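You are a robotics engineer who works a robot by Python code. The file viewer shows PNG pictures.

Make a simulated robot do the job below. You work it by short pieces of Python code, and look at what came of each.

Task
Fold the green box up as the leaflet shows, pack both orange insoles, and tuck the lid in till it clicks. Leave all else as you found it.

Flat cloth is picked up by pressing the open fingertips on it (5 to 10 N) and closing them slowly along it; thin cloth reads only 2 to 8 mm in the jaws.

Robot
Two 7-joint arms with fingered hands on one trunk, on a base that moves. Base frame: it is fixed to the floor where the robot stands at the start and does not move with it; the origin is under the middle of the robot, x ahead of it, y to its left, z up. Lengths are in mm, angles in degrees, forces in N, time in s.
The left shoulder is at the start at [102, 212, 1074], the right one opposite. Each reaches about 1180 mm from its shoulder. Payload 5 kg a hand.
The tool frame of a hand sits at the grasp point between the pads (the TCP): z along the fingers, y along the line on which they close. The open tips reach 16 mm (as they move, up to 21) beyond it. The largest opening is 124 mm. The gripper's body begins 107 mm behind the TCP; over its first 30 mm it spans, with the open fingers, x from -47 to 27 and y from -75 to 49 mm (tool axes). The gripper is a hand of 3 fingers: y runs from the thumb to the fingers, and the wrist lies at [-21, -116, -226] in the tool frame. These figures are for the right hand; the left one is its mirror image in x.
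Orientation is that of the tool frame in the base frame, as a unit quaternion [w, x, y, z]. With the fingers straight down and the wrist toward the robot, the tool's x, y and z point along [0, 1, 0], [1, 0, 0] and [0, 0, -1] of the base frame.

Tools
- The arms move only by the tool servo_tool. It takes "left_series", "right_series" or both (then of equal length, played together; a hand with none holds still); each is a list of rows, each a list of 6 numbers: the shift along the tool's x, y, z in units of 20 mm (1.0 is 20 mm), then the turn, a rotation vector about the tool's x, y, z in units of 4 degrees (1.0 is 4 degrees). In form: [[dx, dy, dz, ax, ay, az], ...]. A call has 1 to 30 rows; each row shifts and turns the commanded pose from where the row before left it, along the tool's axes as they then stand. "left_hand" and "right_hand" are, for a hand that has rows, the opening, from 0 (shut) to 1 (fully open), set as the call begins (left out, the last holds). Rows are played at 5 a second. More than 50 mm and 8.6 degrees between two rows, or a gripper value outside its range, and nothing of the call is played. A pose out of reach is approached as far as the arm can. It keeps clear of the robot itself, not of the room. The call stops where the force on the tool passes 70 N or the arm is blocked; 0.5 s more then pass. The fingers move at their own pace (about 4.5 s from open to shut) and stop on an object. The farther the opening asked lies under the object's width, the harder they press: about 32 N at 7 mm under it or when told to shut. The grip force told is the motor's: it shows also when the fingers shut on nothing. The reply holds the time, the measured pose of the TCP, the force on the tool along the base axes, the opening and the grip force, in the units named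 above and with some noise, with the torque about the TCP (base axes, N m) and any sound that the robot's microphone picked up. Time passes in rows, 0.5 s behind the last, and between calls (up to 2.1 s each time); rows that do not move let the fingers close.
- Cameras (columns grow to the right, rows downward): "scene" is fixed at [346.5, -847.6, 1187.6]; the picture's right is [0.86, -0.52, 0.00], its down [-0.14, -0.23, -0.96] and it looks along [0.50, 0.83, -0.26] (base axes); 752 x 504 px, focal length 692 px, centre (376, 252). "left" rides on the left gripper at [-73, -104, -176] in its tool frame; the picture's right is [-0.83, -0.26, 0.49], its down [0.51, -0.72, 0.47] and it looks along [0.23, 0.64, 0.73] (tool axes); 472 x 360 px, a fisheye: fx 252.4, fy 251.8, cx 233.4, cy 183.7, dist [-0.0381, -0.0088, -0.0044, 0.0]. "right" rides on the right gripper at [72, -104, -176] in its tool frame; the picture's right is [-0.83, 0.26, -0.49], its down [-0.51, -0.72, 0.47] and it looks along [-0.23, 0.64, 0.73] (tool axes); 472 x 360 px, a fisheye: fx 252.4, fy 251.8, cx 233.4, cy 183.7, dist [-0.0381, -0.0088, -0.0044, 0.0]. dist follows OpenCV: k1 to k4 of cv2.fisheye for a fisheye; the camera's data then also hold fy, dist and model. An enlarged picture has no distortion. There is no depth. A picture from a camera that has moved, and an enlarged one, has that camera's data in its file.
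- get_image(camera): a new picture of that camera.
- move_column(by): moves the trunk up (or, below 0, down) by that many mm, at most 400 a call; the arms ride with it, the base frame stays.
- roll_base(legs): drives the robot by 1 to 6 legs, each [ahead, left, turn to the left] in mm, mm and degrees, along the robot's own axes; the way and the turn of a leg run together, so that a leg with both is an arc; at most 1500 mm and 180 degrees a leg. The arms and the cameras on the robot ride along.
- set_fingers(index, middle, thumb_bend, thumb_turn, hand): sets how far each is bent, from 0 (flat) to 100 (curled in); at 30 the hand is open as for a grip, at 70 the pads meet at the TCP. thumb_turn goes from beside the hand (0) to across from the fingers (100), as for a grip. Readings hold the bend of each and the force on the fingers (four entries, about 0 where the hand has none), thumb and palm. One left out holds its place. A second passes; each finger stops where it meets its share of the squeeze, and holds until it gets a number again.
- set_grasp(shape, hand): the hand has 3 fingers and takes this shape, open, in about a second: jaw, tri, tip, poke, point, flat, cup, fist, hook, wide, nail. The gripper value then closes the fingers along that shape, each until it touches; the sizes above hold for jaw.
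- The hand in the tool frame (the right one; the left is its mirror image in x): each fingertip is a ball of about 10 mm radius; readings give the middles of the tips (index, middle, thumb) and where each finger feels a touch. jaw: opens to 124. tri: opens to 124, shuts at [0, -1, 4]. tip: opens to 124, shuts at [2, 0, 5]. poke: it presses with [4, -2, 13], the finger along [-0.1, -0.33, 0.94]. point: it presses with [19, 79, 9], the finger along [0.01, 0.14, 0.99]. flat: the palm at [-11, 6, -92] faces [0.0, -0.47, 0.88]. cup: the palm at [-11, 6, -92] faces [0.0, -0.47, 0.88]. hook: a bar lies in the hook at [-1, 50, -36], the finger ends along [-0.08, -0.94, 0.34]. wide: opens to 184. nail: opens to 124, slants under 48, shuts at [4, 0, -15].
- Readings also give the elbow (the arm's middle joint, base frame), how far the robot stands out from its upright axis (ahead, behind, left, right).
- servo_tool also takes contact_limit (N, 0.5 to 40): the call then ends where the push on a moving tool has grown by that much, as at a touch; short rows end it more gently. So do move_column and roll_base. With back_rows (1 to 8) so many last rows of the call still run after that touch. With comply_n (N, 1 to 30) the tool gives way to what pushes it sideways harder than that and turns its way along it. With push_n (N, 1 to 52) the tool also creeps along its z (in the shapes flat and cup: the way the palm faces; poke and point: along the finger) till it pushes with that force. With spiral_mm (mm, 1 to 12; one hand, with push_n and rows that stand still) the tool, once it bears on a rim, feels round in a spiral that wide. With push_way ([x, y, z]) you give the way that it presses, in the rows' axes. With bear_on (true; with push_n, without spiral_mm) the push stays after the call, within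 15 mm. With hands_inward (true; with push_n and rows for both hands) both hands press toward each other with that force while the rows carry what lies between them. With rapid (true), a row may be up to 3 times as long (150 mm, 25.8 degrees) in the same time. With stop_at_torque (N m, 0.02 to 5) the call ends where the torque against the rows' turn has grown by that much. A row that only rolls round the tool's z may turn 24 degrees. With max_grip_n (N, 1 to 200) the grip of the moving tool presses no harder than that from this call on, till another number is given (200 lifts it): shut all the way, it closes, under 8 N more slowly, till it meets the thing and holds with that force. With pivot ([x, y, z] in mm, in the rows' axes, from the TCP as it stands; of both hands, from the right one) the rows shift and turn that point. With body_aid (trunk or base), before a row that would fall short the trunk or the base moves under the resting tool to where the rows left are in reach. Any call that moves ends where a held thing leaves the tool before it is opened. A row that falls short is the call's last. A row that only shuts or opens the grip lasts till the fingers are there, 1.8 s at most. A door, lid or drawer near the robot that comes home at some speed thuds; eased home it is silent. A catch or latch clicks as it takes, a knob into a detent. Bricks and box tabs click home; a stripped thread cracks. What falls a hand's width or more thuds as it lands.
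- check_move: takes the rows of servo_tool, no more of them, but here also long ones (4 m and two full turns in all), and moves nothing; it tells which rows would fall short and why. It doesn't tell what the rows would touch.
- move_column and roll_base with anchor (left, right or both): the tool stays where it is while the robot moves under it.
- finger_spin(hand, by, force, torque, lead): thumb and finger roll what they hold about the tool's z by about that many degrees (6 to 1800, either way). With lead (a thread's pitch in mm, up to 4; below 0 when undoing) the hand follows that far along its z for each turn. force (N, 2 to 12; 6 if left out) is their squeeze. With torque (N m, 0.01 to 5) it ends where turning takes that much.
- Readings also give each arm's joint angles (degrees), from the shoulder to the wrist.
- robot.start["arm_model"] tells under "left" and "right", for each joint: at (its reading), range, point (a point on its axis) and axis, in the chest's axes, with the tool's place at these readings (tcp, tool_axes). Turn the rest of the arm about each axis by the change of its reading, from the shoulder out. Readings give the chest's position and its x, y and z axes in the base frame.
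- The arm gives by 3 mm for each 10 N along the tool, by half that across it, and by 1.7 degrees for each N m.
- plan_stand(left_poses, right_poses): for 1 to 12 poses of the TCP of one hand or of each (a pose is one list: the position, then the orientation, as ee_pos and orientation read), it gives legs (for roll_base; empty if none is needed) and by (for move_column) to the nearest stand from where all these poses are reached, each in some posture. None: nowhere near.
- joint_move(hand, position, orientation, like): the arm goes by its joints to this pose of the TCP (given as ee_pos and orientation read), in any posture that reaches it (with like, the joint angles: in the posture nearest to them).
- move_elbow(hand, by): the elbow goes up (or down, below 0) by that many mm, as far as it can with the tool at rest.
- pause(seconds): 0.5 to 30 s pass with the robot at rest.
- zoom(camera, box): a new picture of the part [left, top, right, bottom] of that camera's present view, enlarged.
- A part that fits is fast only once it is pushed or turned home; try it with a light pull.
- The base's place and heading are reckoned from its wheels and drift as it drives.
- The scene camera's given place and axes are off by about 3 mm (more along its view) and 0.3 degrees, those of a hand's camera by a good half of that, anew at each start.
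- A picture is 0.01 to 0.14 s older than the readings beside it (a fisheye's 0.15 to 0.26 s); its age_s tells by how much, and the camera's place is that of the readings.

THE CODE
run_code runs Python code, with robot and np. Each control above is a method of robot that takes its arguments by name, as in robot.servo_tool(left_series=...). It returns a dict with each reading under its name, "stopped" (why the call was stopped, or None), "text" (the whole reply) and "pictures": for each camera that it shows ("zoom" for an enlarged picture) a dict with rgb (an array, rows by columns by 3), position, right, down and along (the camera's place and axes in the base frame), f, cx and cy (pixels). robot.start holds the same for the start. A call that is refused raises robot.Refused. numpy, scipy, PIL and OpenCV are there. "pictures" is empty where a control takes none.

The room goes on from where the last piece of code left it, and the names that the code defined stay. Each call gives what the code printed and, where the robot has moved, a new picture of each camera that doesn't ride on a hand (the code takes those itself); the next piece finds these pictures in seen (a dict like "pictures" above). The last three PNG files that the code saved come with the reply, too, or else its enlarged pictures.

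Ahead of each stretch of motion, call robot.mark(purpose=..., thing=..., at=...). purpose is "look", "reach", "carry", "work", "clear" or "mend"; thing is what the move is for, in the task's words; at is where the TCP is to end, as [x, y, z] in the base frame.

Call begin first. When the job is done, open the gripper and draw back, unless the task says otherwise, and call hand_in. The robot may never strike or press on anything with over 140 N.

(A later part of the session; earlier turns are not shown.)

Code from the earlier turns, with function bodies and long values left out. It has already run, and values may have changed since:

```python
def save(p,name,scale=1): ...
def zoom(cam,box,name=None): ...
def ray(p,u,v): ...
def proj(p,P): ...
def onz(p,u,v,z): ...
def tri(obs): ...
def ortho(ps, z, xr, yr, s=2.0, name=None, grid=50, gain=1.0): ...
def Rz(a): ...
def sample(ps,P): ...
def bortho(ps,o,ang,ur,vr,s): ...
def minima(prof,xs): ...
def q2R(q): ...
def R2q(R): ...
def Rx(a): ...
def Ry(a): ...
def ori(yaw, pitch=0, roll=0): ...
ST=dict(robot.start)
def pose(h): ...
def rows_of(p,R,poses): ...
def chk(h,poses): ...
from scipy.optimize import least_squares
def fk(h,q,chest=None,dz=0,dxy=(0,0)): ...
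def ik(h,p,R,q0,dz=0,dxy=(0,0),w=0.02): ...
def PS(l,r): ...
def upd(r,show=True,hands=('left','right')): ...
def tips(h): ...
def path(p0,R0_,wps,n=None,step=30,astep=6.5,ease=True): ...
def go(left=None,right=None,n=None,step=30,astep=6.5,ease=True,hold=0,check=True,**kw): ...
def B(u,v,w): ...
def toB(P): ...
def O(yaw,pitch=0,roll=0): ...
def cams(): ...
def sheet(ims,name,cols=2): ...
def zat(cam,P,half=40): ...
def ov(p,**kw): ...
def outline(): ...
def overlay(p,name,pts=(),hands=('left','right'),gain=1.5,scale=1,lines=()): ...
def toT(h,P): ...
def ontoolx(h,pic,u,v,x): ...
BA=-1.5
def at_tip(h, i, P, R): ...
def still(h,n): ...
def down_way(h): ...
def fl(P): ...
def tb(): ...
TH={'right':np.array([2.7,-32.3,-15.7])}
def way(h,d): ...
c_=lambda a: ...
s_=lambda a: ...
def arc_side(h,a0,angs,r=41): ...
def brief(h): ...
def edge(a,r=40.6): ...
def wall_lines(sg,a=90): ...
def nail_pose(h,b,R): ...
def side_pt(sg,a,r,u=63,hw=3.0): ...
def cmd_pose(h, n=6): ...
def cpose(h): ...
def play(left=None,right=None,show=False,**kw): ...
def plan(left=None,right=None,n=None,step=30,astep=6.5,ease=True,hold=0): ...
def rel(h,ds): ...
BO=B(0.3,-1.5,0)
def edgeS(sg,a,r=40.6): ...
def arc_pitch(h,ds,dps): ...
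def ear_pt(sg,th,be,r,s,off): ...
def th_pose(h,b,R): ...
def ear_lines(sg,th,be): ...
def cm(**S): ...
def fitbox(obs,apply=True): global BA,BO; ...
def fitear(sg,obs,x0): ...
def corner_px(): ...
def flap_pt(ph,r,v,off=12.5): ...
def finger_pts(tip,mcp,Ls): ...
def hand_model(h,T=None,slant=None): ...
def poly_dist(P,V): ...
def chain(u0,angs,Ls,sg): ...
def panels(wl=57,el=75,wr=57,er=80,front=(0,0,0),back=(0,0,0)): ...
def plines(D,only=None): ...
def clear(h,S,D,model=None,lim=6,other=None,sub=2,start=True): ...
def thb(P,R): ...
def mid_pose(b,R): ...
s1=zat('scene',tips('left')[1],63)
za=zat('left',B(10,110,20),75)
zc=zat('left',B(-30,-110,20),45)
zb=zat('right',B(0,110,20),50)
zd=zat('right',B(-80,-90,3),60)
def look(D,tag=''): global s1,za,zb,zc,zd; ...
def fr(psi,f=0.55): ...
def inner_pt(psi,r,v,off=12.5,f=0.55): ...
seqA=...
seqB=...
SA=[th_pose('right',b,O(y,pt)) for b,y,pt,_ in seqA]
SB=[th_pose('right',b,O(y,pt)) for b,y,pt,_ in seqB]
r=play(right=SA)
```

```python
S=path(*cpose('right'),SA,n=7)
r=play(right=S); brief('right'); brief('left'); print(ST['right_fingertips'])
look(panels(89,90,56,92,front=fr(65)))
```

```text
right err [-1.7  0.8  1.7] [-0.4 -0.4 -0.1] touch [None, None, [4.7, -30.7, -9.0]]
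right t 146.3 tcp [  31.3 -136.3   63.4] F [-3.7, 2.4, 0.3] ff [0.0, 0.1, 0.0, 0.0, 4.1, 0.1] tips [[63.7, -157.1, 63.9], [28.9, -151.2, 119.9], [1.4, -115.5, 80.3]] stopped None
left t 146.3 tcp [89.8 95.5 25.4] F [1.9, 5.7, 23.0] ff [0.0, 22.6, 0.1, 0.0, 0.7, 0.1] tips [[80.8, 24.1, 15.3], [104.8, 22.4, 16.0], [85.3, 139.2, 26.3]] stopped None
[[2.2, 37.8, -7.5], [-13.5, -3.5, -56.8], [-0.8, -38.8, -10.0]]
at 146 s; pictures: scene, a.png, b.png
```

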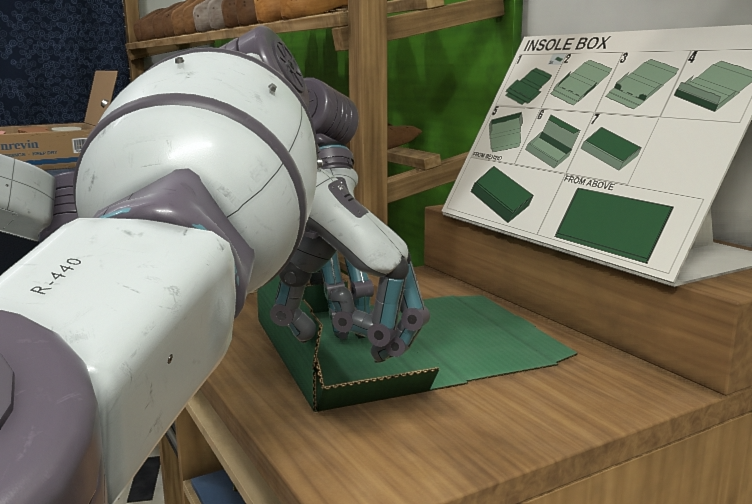

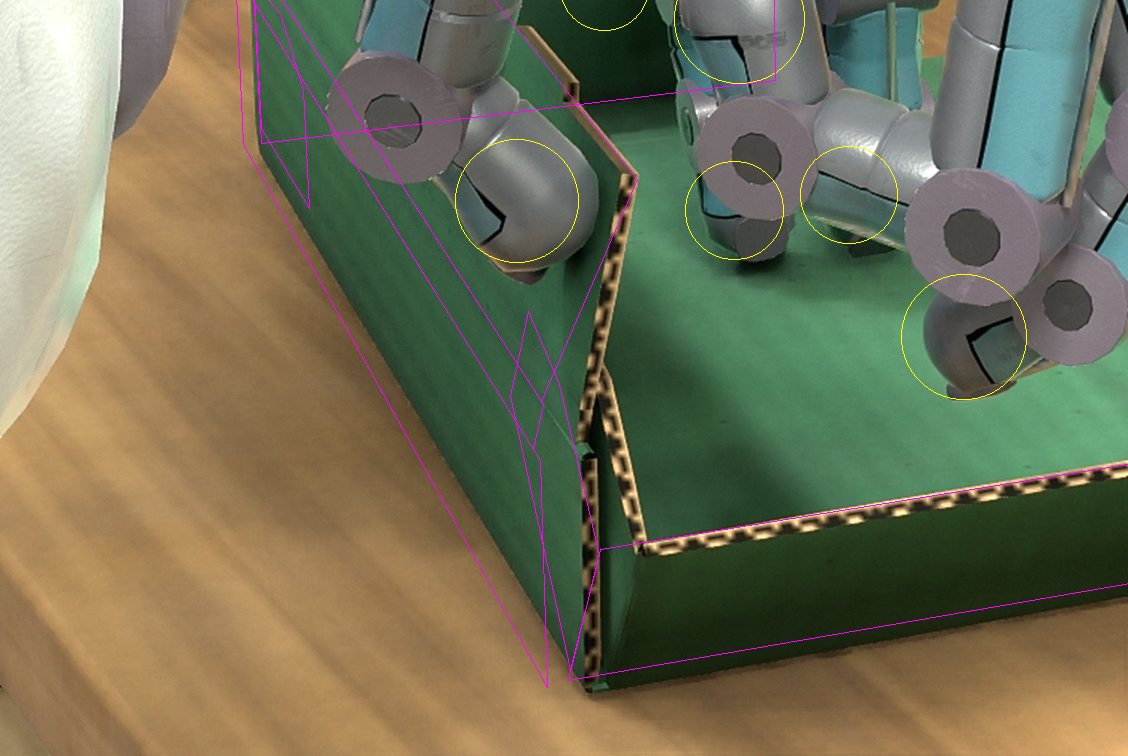

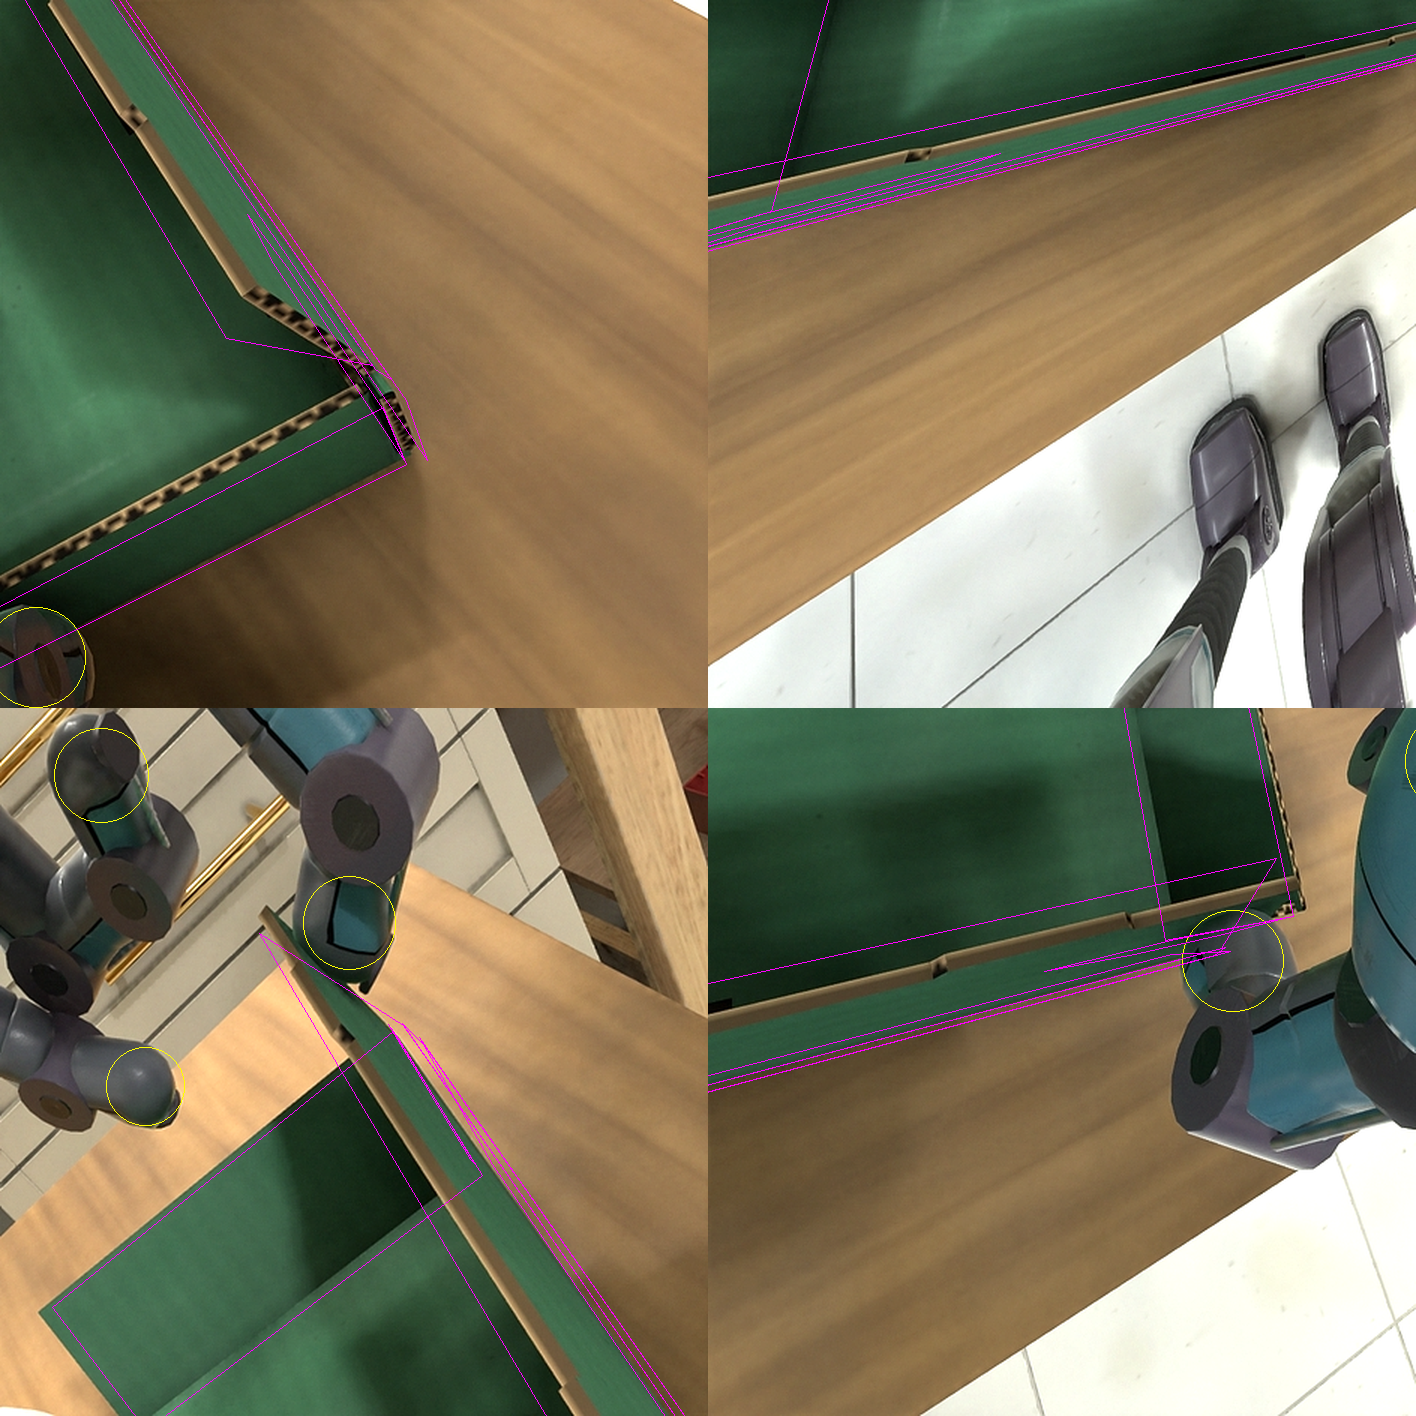

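```python
def fixs(p):
    if not p.get('fixed'): p['cx']+=2.7*p['f']/692; p['cy']+=0.7*p['f']/692; p['fixed']=True
    return p
def zoom(cam,box,name=None):
    r=robot.zoom(camera=cam,box=[int(b) for b in box]); p=dict(r['pictures']['zoom'])
    if cam=='scene': fixs(p)
    if name: save(p,name)
    return p
fixs(s1)
def fitall(obs,x0,apply=True,prior=0.05):
    global BO,BA
    keys=list(x0); v0=np.array([BO[0],BO[1],BA]+[x0[k_] for k_ in keys])
    def f(x):
        q=dict(zip(keys,x[3:])); out=[]
        for p,u,v,fn in obs:
            P=np.array([x[0],x[1],BO[2]])+Rz(x[2])@np.array(fn(q) if callable(fn) else fn,float)
            o,d=ray(p,u/1.5,v/1.5); out+=list(np.cross(d,P-o))
        return np.r_[out,prior*(x-v0)]
    s=least_squares(f,v0); print('box',s.x[:3].round(2).tolist(),dict(zip(keys,s.x[3:].round(1).tolist())),np.linalg.norm(np.reshape(s.fun[:3*len(obs)],(-1,3)),axis=1).round(1))
    if apply: BO=np.array([s.x[0],s.x[1],BO[2]]); BA=float(s.x[2])
    return dict(zip(keys,s.x[3:]))
def FP(i,v,L3=38.7): 
    def fn(q):
        P=chain(0,(q['a'],q['b'],q['c']),[40.5,7.8,L3],-1)[i]; return (P[0],v,P[1]+q.get('dz',0))
    return fn
def WP(sg,u,key): return lambda q:(u,sg*(131.4+41*c_(q[key])),1.5+41*s_(q[key]))
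Q=fitall([(s1,627,176,FP(3,-126)),(zc,265,204,FP(3,-126)),(zd,588,176,FP(3,-126)),(za,250,292,FP(3,126)),(s1,589,454,FP(1,-132.5)),(s1,594,688,(0,-131,1.5)),(za,388,394,FP(1,132.5)),(za,409,446,(0,132,1.5)),(zc,39,604,WP(-1,123.5,'wr')),(s1,643,550,WP(-1,3.8,'wr')),(za,358,387,WP(1,3.8,'wl'))],dict(a=92,b=8,c=8,wr=56,wl=90,dz=0)); tb()
```

```text
box [631.42, -164.56, -10.48] {'a': 90.7, 'b': 2.9, 'c': 10.7, 'wr': 58.2, 'wl': 92.9, 'dz': 1.1} [0.5 1.1 1.2 0.6 1.1 1.  0.6 1.1 1.  0.1 0.2]
left tips(box) [[78.2, 26.2, 15.3], [102.2, 24.3, 16.0], [83.7, 141.2, 26.3]]
right tips(box) [[59.7, -155.0, 63.9], [24.8, -148.8, 119.9], [-2.3, -112.8, 80.3]]
at 146 s; pictures: none, as the robot has not moved
```

```python
seqB=[(inner_pt(61,28,-114),-42,-14,fr(64)),(inner_pt(52,27,-114.5),-48,-18,fr(55)),(inner_pt(44,26.5,-115),-53,-22,fr(46)),(inner_pt(37,26,-115),-56,-26,fr(38)),(inner_pt(31,26,-115),-56,-29,fr(31))]
SB=[th_pose('right',b,O(y,pt)) for b,y,pt,_ in seqB]
clear('right',SB,[panels(91,90,58,90,front=q[3]) for q in seqB]); cm(right=SB)
for p,R in SB: print(toB(p+R@TH['right']).round(0),toB(p+R@np.array(ST['right_fingertips'][0])).round(0))
robot.mark(purpose='work',thing='green box, inner front wall',at=fl(SB[-1][0]))
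r=play(right=SB); brief('right'); brief('left'); print(ST['right_fingertips'],ST['right_joint angles'])
def look(D,tag=''):
    global s1,za,zb,zc,zd
    LN=plines(D,('wallL','wallR','outer','strip','inner'))
    s1=zat('scene',B(40,-110,40),95); overlay(s1,'a.png',scale=1.5,gain=1.8,lines=LN)
    za=zat('left',B(10,110,35),60); zc=zat('left',B(40,-110,45),50)
    sheet([ov(z,gain=1.8,scale=1.5,lines=LN) for z in(za,zc)],'b.png')
look(panels(91,90,58,92,front=fr(35)))
```

```text
right 1 {'inner': ('thumb3', -0.3)}
right 2 {'wallR': ('indexN', 5.7), 'inner': ('thumb3', -0.3)}
right 3 {'inner': ('thumbN', -0.5)}
right 4 {'wallR': ('index3', 5.7), 'inner': ('thumbN', -0.7)}
right 5 {'wallR': ('index3', 4.4), 'inner': ('thumbN', -0.7)}
[   5. -114.   80.] [  60. -162.   59.]
[  10. -115.   78.] [  58. -167.   52.]
[  14. -115.   76.] [  57. -170.   45.]
[  17. -115.   74.] [  56. -170.   39.]
[  20. -115.   73.] [  57. -168.   33.]
right err [-5.3  1.3 14.3] [-12.4  -7.7  13.9] touch [None, None, [7.3, -32.9, -15.3]]
>> stopped in row 2 (left hand): the held thing left the tool; the commanded pose is now the measured one
right t 147.3 tcp [  29.6 -138.9   59.4] F [-0.8, -0.4, -0.4] ff [0.1, 0.1, 0.0, 0.1, 0.9, 0.0] tips [[59.7, -163.0, 57.2], [28.4, -156.3, 115.2], [5.1, -115.7, 78.6]] stopped stopped in row 2 (left hand): the held thing left the tool; the commanded pose is now the measured one
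left t 147.3 tcp [90.3 94.9 24.6] F [0.9, 0.8, 2.6] ff [0.0, 3.0, 0.0, 0.0, 0.3, 0.0] tips [[80.9, 23.4, 15.8], [106.2, 17.4, 14.4], [87.0, 146.8, 24.5]] stopped stopped in row 2 (left hand): the held thing left the tool; the commanded pose is now the measured one
[[2.2, 37.8, -7.5], [-13.5, -3.5, -56.8], [0.9, -37.5, -10.2]] [90.9, 60.3, -53.1, 123.1, 59.2, -111.7, 102.1]
at 148 s; pictures: scene, a.png, b.png
```

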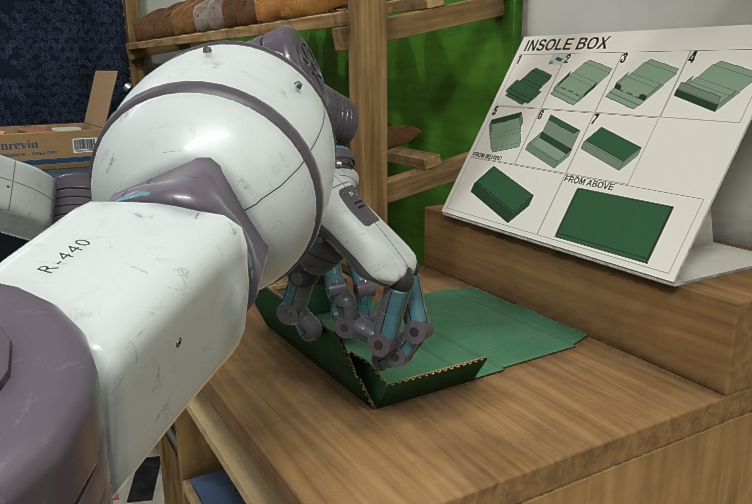

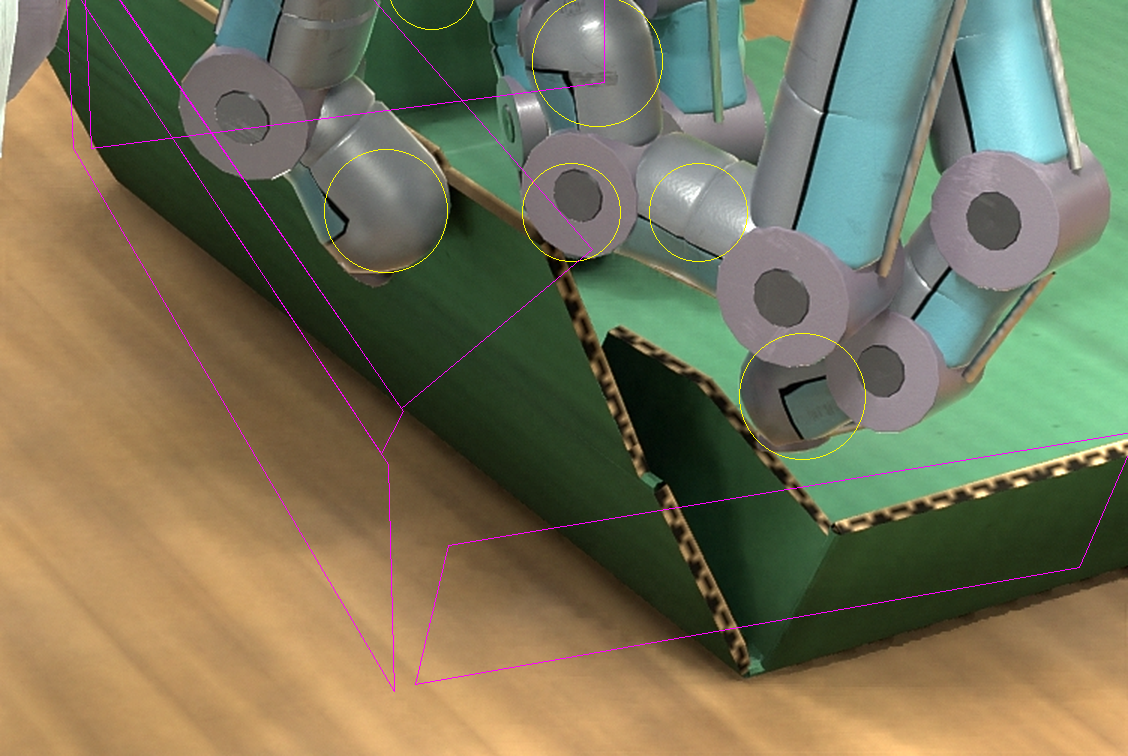

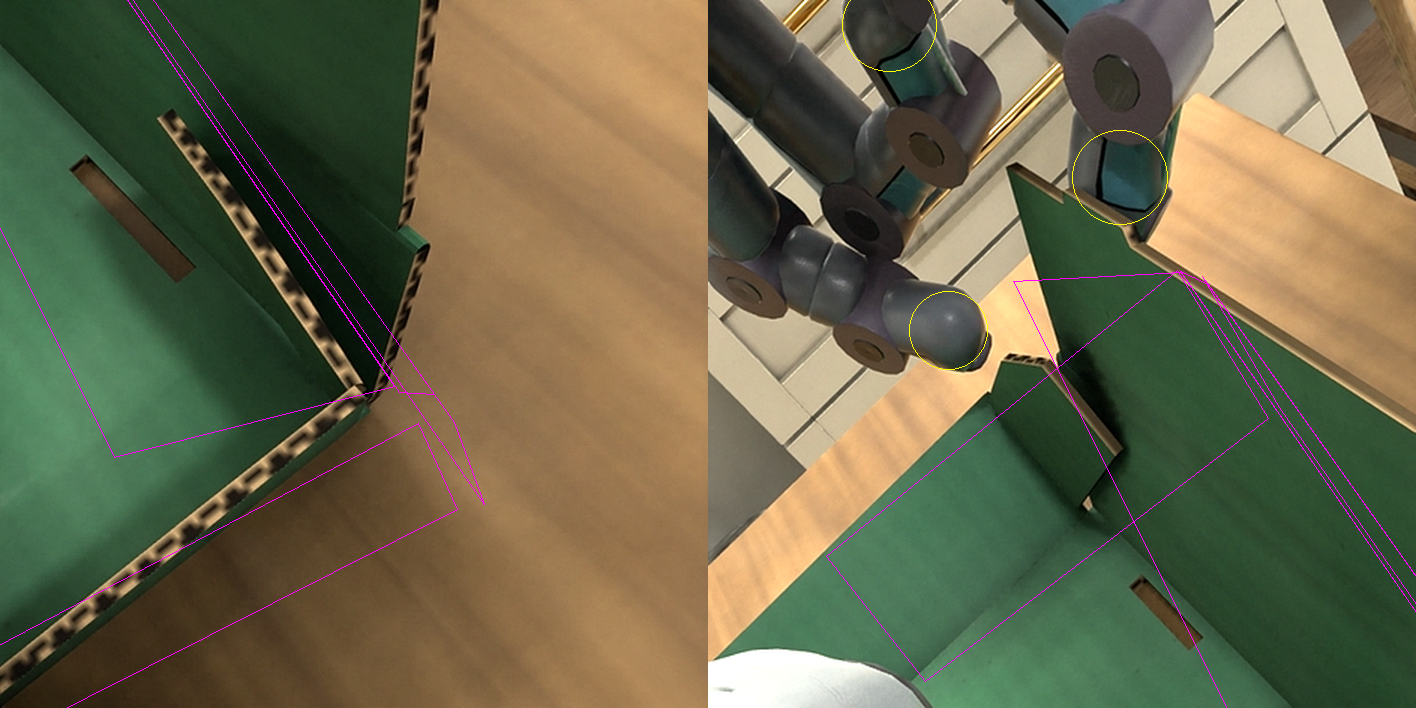

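```python
Q=fitall([(s1,657,484,FP(1,-132.5)),(s1,749,670,(0,-131,1.5)),(s1,833,527,WP(-1,3.8,'wr')),(za,423,247,FP(1,132.5)),(za,80,162,(7.6,54.2,3)),(za,187,274,(7.6,90.8,3)),(za,358,390,WP(1,3.8,'wl')),(zc,305,165,FP(3,-126)),(zc,280,393,WP(-1,3.8,'wr')),(zc,459,613,(7.6,-72.5,3))],dict(a=62,b=3,c=5,wr=56,wl=75,dz=0),prior=0.01); tb()
print(B(328,20,0),B(325,110,0),B(325,-110,0), toB(pose('left')[0]), ST['left_fingertips'])
LN=plines(panels(Q['wl'],85,Q['wr'],75,front=(Q['a'],Q['b'],Q['c'])))
s3=zoom('scene',[420,270,620,403]); overlay(s3,'a.png',lines=[outline()],hands=())
```

```text
box [657.85, -188.63, 0.39] {'a': 66.2, 'b': -38.9, 'c': 50.0, 'wr': 58.6, 'wl': 74.1, 'dz': 2.0} [0.4 1.5 0.  0.3 0.5 0.6 0.5 0.1 0.5 0.5]
left tips(box) [[57.6, 31.9, 15.8], [81.3, 21.3, 14.4], [86.9, 152.0, 24.5]]
right tips(box) [[1.6, -147.1, 57.2], [-27.8, -134.6, 115.2], [-43.1, -90.3, 78.6]]
[ 985.70959809 -166.41923382  859.2       ] [982.10341395 -76.44148415 859.2       ] [ 983.58536377 -296.43649278  859.2       ] [ 80.32629672 100.38942133  24.6       ] [[-9.0, 72.0, 3.6], [16.3, 77.9, 5.1], [-3.7, -51.8, 3.7]]
at 148 s; pictures: a.png
```

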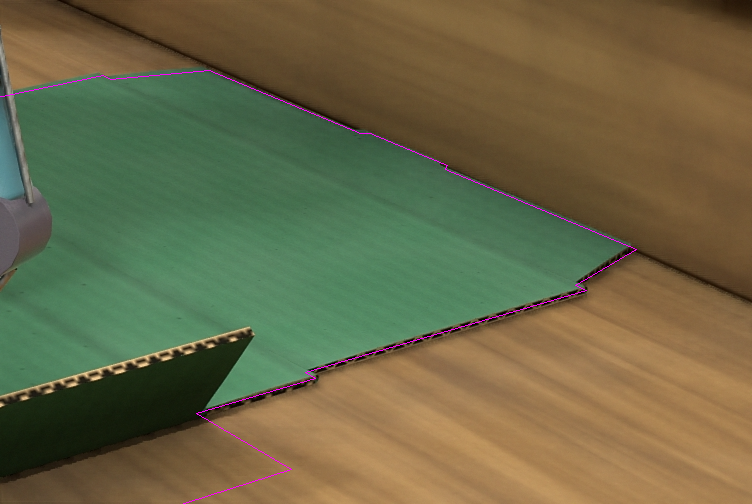

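```python
TLt=np.array(ST['left_fingertips'][2]); p,R=pose('left'); t0=p+R@TLt
SL=[(t0+[du,0,dz]-R1@TLt,R1) for du,dz,R1 in((0,1.5,O(-99,-6)),(0,2,O(-95,-6)),(0,1.5,O(-91,-6)),(0,0,O(-90,-6.5)))]
clear('left',SL,panels(74,85,58,75,front=(64,3,5))); cm(left=SL)
robot.mark(purpose='mend',thing='green box, hold its floor down',at=fl(SL[-1][0]))
r=play(left=SL); brief('left')
if not r['stopped']:
    r=upd(robot.servo_tool(left_series=still('left',5),push_n=22,push_way=way('left',(0,0,-1)),bear_on=True),False); brief('left'); brief('right')
look(panels(74,85,58,75,front=(64,3,5)))
```

```text
left 1 {'floor': ('middleN', -2.3), 'wallL': ('thumb3', -6.2), 'table': ('middleN', -1.0)}
left 2 {'floor': ('middle3', -1.2), 'wallL': ('thumb3', -6.2), 'table': ('middleN', -1.0)}
left 3 {'floor': ('middle3', -1.5), 'wallL': ('thumb3', -6.2), 'table': ('middleN', -1.0)}
left 4 {'floor': ('middle3', -4.1), 'wallL': ('thumb3', -6.3), 'table': ('middle3', -1.1)}
left err [-1.2 -2.   4.9] [-1.  -0.1 -0.4] touch [None, [11.7, 85.7, 14.4], None]
left t 148.9 tcp [89.4 98.1 27.2] F [-2.8, -0.2, 8.2] ff [0.0, 8.3, 0.0, 0.1, 0.2, 0.0] tips [[79.9, 26.9, 16.7], [103.9, 19.0, 15.2], [86.7, 153.2, 28.4]] stopped None
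left t 150.3 tcp [89.8 98.4 23.7] F [-3.4, 4.5, 21.0] ff [0.0, 19.0, 0.0, 0.0, 1.5, 0.0] tips [[80.4, 26.9, 15.1], [102.7, 19.2, 15.5], [84.3, 145.1, 21.4]] stopped None
right t 150.3 tcp [ -24.6 -115.5   60.8] F [-0.7, 0.0, -0.2] ff [0.0, 0.0, 0.1, 0.0, 0.7, 0.0] tips [[0.3, -144.9, 58.7], [-29.3, -132.4, 116.6], [-45.7, -87.8, 78.7]] stopped None
at 150 s; pictures: scene, a.png, b.png
```

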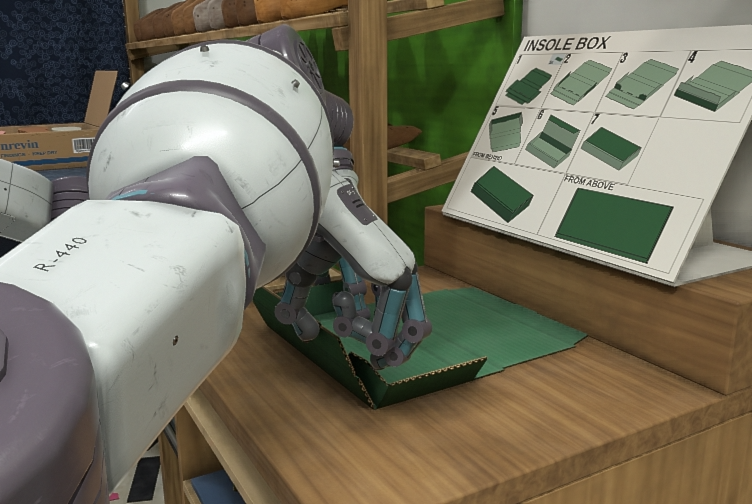

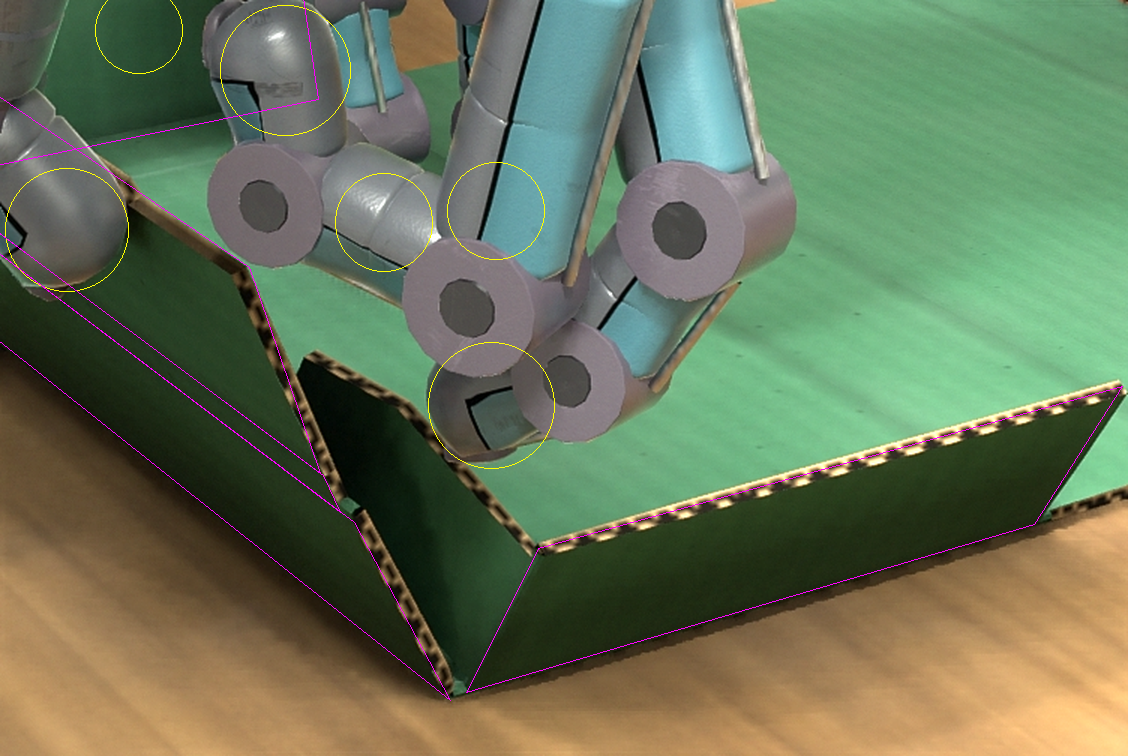

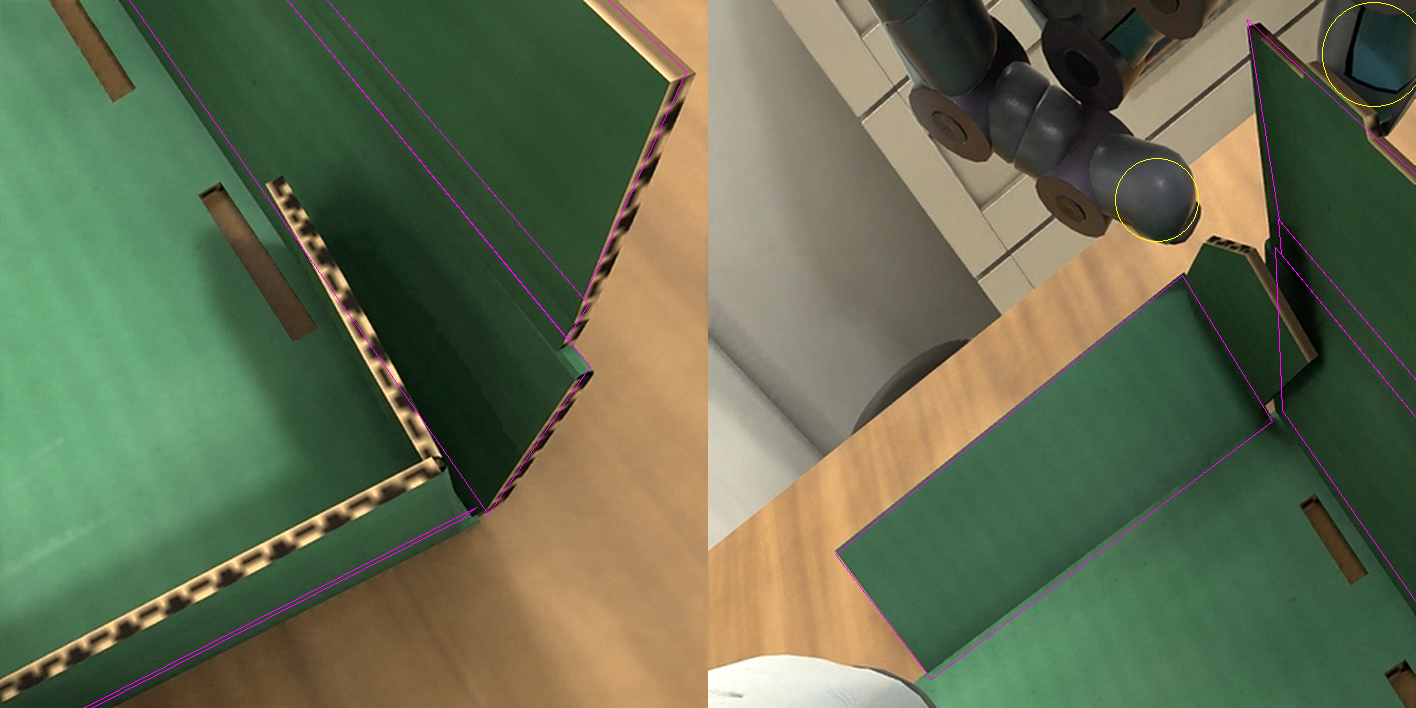

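```python
Q=fitall([(za,436,463,WP(1,3.8,'wl')),(za,211,189,(7.6,54.2,3)),(za,306,334,(7.6,90.8,3)),(zc,626,540,(7.6,-72.5,3)),(s1,452,690,(0,-131,1.5))],dict(wl=85),prior=0.01)
robot.mark(purpose='work',thing='green box, left side wall (hold upright)',at=fl(pose('left')[0]))
r=upd(robot.set_fingers(thumb_bend=49,hand='left'),False); brief('left'); print(r.get('left_touch'),ST['left_bend'],ST['left_fingertips'])
seqA=[(flap_pt(69,84,-91),-51,-12,(64,3,5)),(flap_pt(71,79,-97),-48,-9,(66,3,5)),(flap_pt(77,76,-104),-45,-8,(72,3,5)),(flap_pt(85,75.5,-110),-42,-8,(80,3,5)),(flap_pt(93,75.5,-113),-41,-8,(87,4,6)),(inner_pt(74,28,-114),-41,-9,fr(78)),(inner_pt(64,28,-114),-42,-12,fr(70))]
SA=[th_pose('right',b,O(y,pt)) for b,y,pt,_ in seqA]
clear('right',SA,[panels(91,90,58,80,front=q[3]) for q in seqA]); cm(right=SA)
za=zat('left',B(10,110,35),60); overlay(za,'a.png',scale=1.5,lines=plines(panels(90,85,58,75,front=(64,3,5)),('wallL','outer')))
```

```text
box [658.44, -188.15, 0.46] {'wl': 84.5} [0.6 0.4 0.2 0.8 1. ]
left t 151.3 tcp [89.4 98.  23.2] F [-3.0, 4.4, 20.0] ff [0.0, 19.3, 0.1, 0.1, 1.8, 0.0] tips [[80.0, 26.5, 14.9], [102.7, 17.8, 14.7], [84.9, 143.9, 23.4]] stopped None
[None, [9.3, 84.7, 13.4], [-5.0, -37.1, -2.9]] [31.0, 26.0, 57.0, 97.0] [[-9.0, 72.0, 3.6], [13.8, 80.5, 3.5], [-4.7, -45.8, 2.7]]
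right 1 {'earR': ('indexN', 2.9), 'inner': ('thumb3', -0.9)}
right 2 {'inner': ('thumb3', -1.2)}
right 3 {'inner': ('thumb3', -1.3)}
right 4 {'inner': ('thumb3', -1.4)}
right 5 {'inner': ('thumb3', -1.7)}
right 6 {'inner': ('thumb3', -1.4)}
right 7 {'inner': ('thumb3', -2.5)}
at 151 s; pictures: scene, a.png
```

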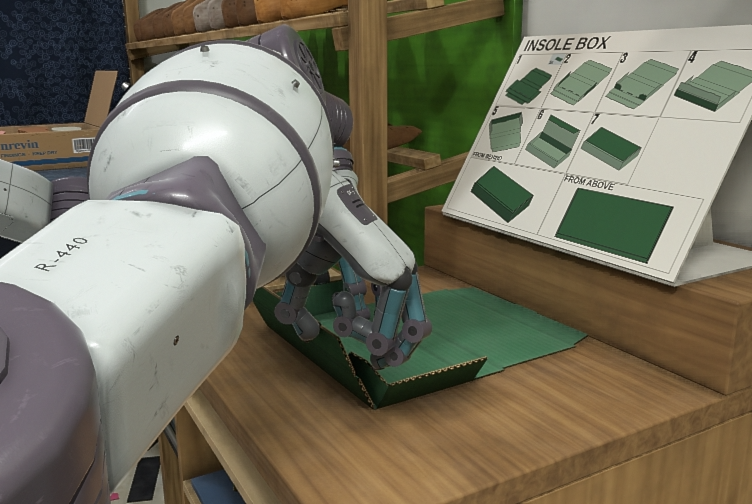

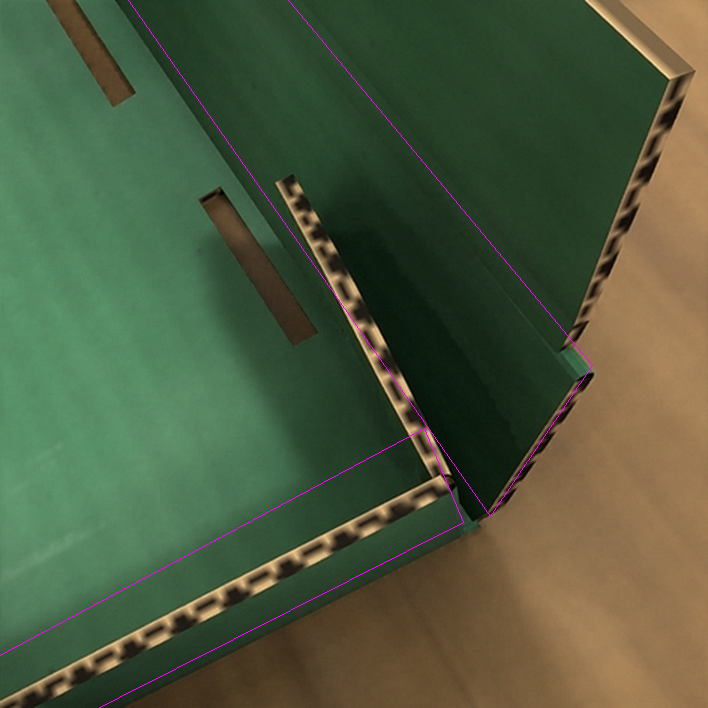

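```python
ML=np.array([14,76,5.]); p,R=cpose('left'); m0=p+R@ML
SL=[(m0-R@Rx(a)@ML,R@Rx(a)) for a in(2,4,5.5,5.5,5.5)]
robot.mark(purpose='work',thing='green box, left side wall (hold upright)',at=fl(pose('left')[0]+[0,0,7]))
r=play(left=SL,push_n=22,push_way=way('left',(0,0,-1)),bear_on=True); brief('left'); brief('right'); print(ST['left_bend'],ST['left_fingertips'])
za=zat('left',B(10,110,35),60); zb=zat('scene',B(60,120,35),63)
sheet([ov(z,scale=1.5,lines=plines(panels(90,85,58,75,front=(64,3,5)),('wallL','outer'))) for z in(za,zb)],'a.png')
```

```text
left err [-1.2 -0.4  8.9] [-3.6 -0.8 -0.5] touch [None, [10.2, 83.7, 12.9], [-5.4, -35.3, 1.9]]
left t 152.5 tcp [88.7 97.2 27.9] F [-3.7, 4.2, 25.8] ff [0.0, 26.3, 0.0, 0.0, 1.3, 0.0] tips [[79.2, 26.6, 13.9], [101.9, 19.0, 14.3], [83.8, 143.0, 31.0]] stopped None
right t 152.5 tcp [ -25.7 -115.8   61.1] F [-0.8, 0.3, -0.7] ff [0.0, 0.0, 0.0, 0.0, 0.8, 0.0] tips [[-0.7, -145.2, 59.0], [-30.3, -132.7, 116.9], [-45.7, -87.4, 81.0]] stopped None
[31.0, 26.0, 57.0, 97.0] [[-9.0, 72.0, 3.6], [13.8, 79.3, 2.4], [-5.4, -45.7, 3.4]]
at 153 s; pictures: scene
```

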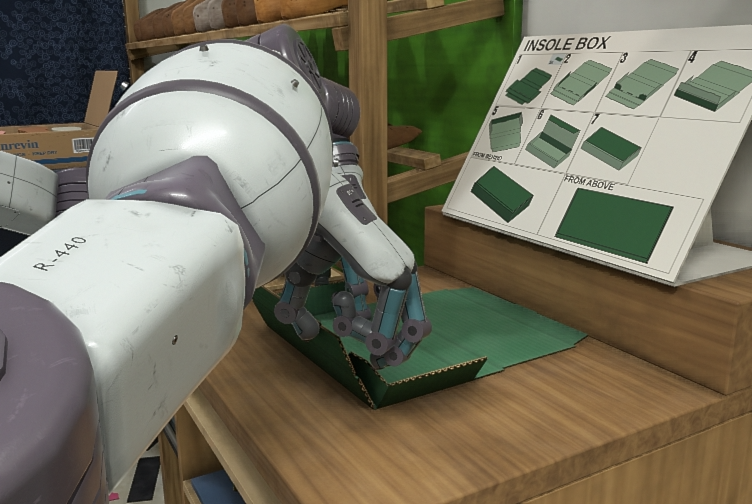

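```python
za=zat('left',B(30,120,35),75); overlay(za,'c.png',scale=2,lines=plines(panels(90,85,58,75,front=(64,3,5)),('wallL','outer')))
```

```text
at 153 s; pictures: c.png
```

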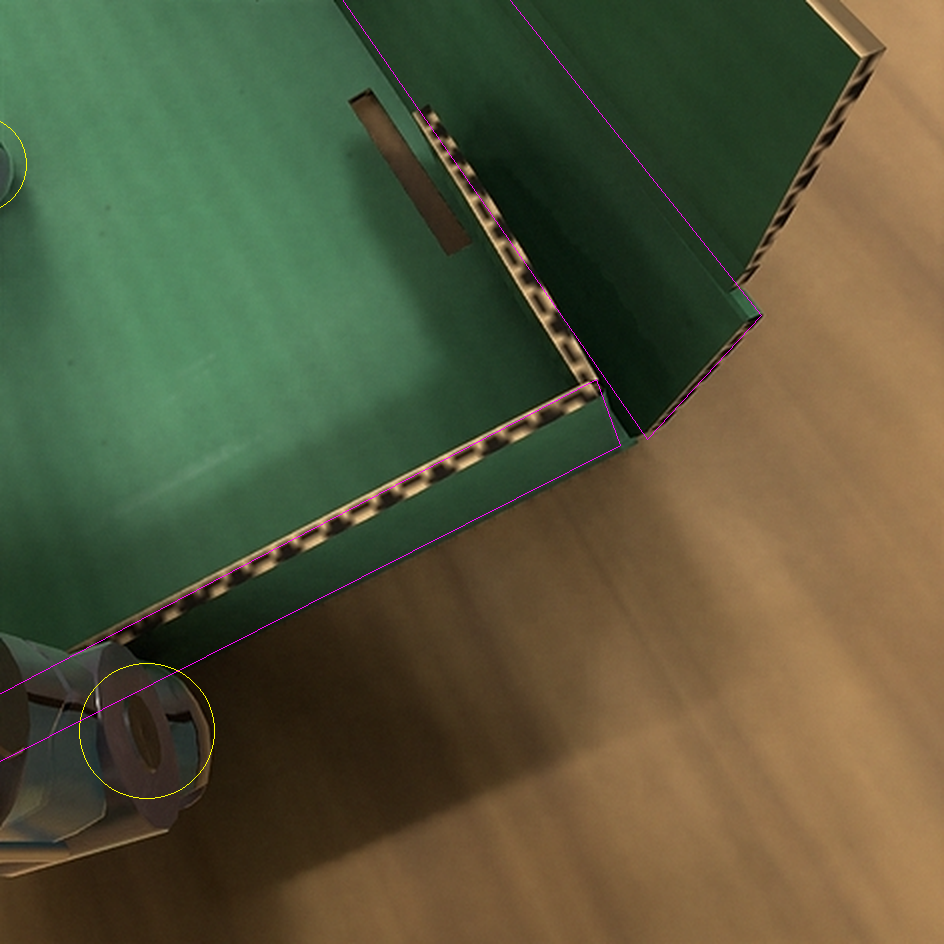

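```python
robot.mark(purpose='work',thing='green box, front wall',at=fl(SA[-1][0]))
r=play(right=SA); brief('right'); brief('left'); print(ST['right_fingertips'],ST['right_joint angles'])
look(panels(91,90,58,92,front=fr(70)))
```

```text
right err [-2.3 -0.3  2.9] [-0.1 -0.1  0.3] touch [None, None, [5.6, -32.6, -8.7]]
right t 154.5 tcp [  26.2 -138.7   65.1] F [-4.0, -0.3, -0.3] ff [0.1, 0.0, 0.1, 0.0, 3.4, 0.1] tips [[56.5, -162.6, 64.7], [23.5, -154.2, 121.4], [-0.1, -114.8, 83.2]] stopped None
left t 154.5 tcp [88.5 97.4 28.3] F [-2.7, 3.1, 23.3] ff [0.0, 24.6, 0.0, 0.0, 1.1, 0.0] tips [[79.1, 26.8, 14.0], [102.6, 18.1, 14.1], [83.9, 143.9, 31.3]] stopped None
[[2.2, 37.8, -7.5], [-13.5, -3.5, -56.8], [0.3, -38.5, -10.4]] [95.7, 60.4, -58.1, 116.2, 56.7, -103.3, 86.4]
at 154 s; pictures: scene, a.png, b.png
```

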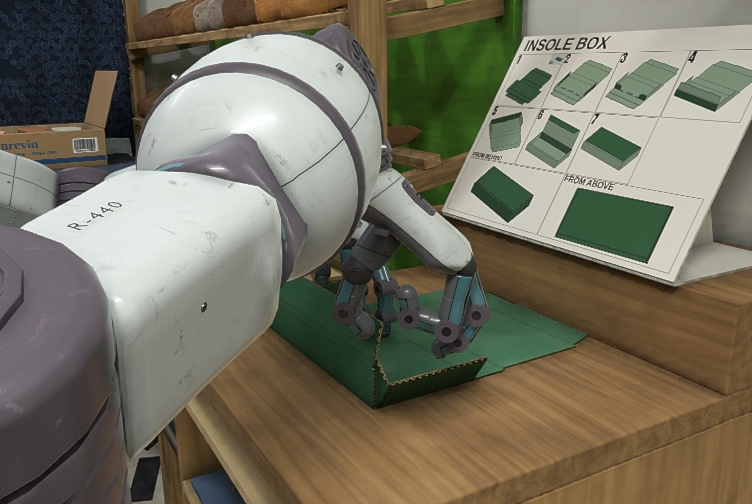

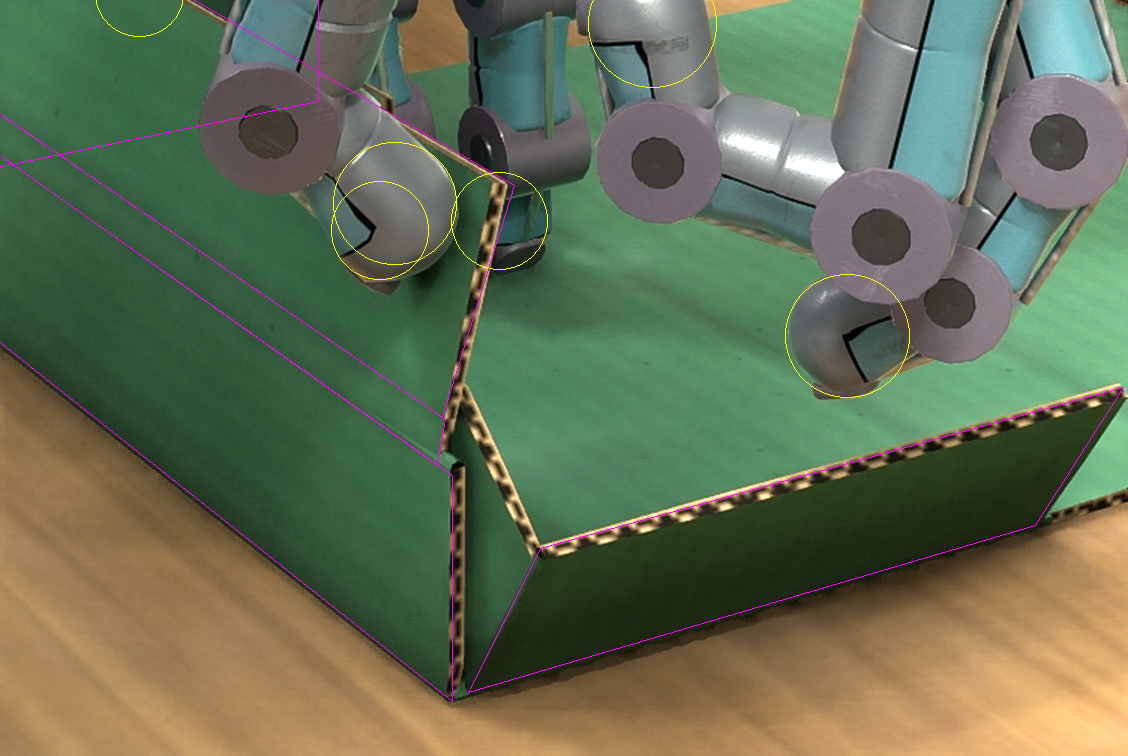

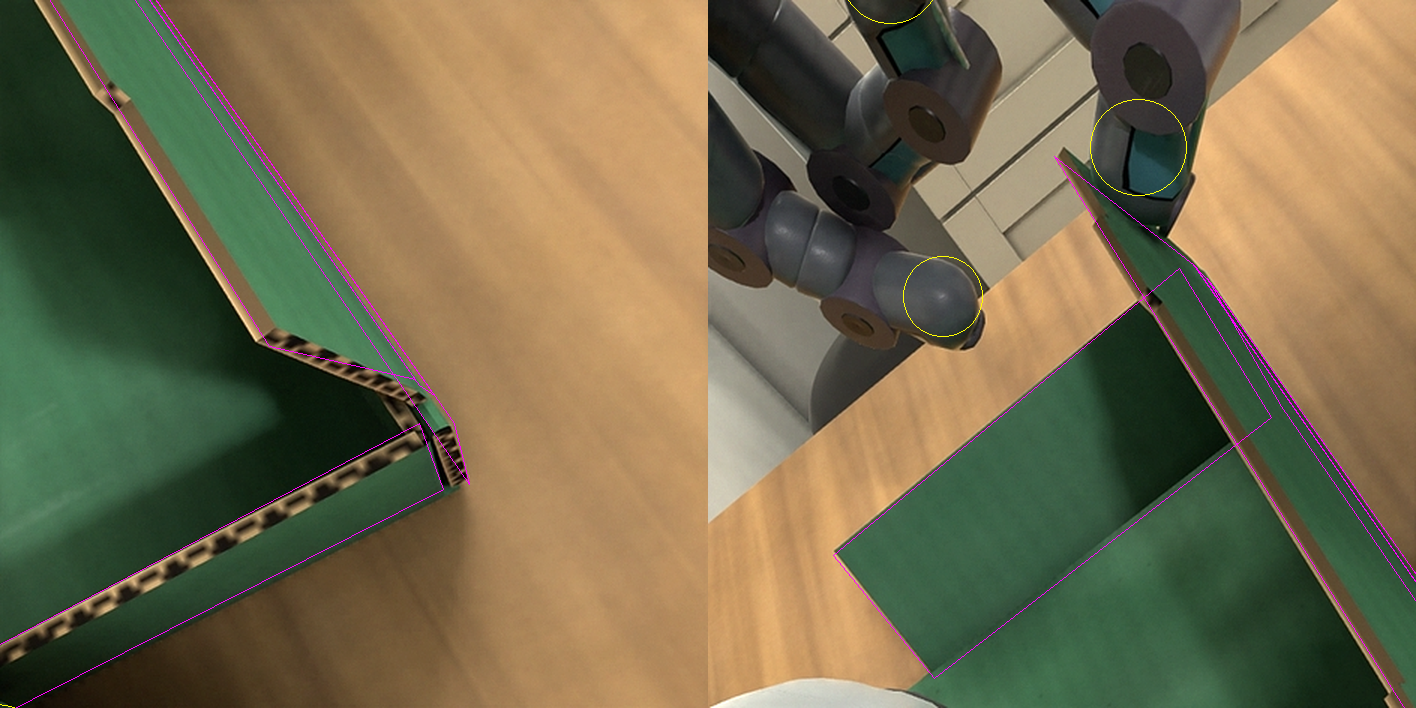

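```python
seqB=[(inner_pt(57,27,-114),-46,-15,fr(62)),(inner_pt(50,26,-114.5),-50,-19,fr(54)),(inner_pt(43,25.5,-115),-54,-23,fr(46)),(inner_pt(36,25,-115),-56,-26,fr(38)),(inner_pt(30,25,-115),-56,-29,fr(31))]
SB=[th_pose('right',b,O(y,pt)) for b,y,pt,_ in seqB]
clear('right',SB,[panels(91,90,58,90,front=q[3]) for q in seqB]); cm(right=SB)
robot.mark(purpose='work',thing='green box, inner front wall',at=fl(SB[-1][0]))
r=play(right=SB); brief('right'); brief('left'); print(ST['right_fingertips'],ST['right_joint angles'])
look(panels(91,90,58,92,front=fr(35)))
```

```text
right 1 {'inner': ('thumb3', -2.2)}
right 2 {'wallR': ('indexN', 5.6), 'inner': ('thumb3', -1.5)}
right 3 {'inner': ('thumbN', -1.7)}
right 4 {'wallR': ('index3', 5.7), 'inner': ('thumbN', -1.9)}
right 5 {'wallR': ('index3', 4.6), 'inner': ('thumbN', -1.8)}
right err [-4.2 -0.6  4. ] [ 0.3 -0.   0.3] touch [None, None, [7.4, -35.3, 2.3]]
right t 155.9 tcp [  30.5 -139.8   48.3] F [-7.1, -1.0, 4.4] ff [0.0, 0.0, 0.0, 0.1, 9.0, 0.0] tips [[53.0, -168.8, 36.4], [33.2, -167.9, 99.5], [13.7, -115.9, 76.5]] stopped None
left t 155.9 tcp [88.2 97.5 28.4] F [-1.7, 3.1, 23.7] ff [0.1, 23.6, 0.1, 0.0, 1.4, 0.0] tips [[78.9, 27.0, 13.9], [102.8, 16.6, 13.2], [83.5, 144.0, 31.5]] stopped None
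[[2.2, 37.8, -7.5], [-13.5, -3.5, -56.8], [-0.4, -39.3, -10.3]] [93.7, 58.7, -54.4, 105.8, 71.2, -104.8, 94.5]
at 156 s; pictures: scene, a.png, b.png
```

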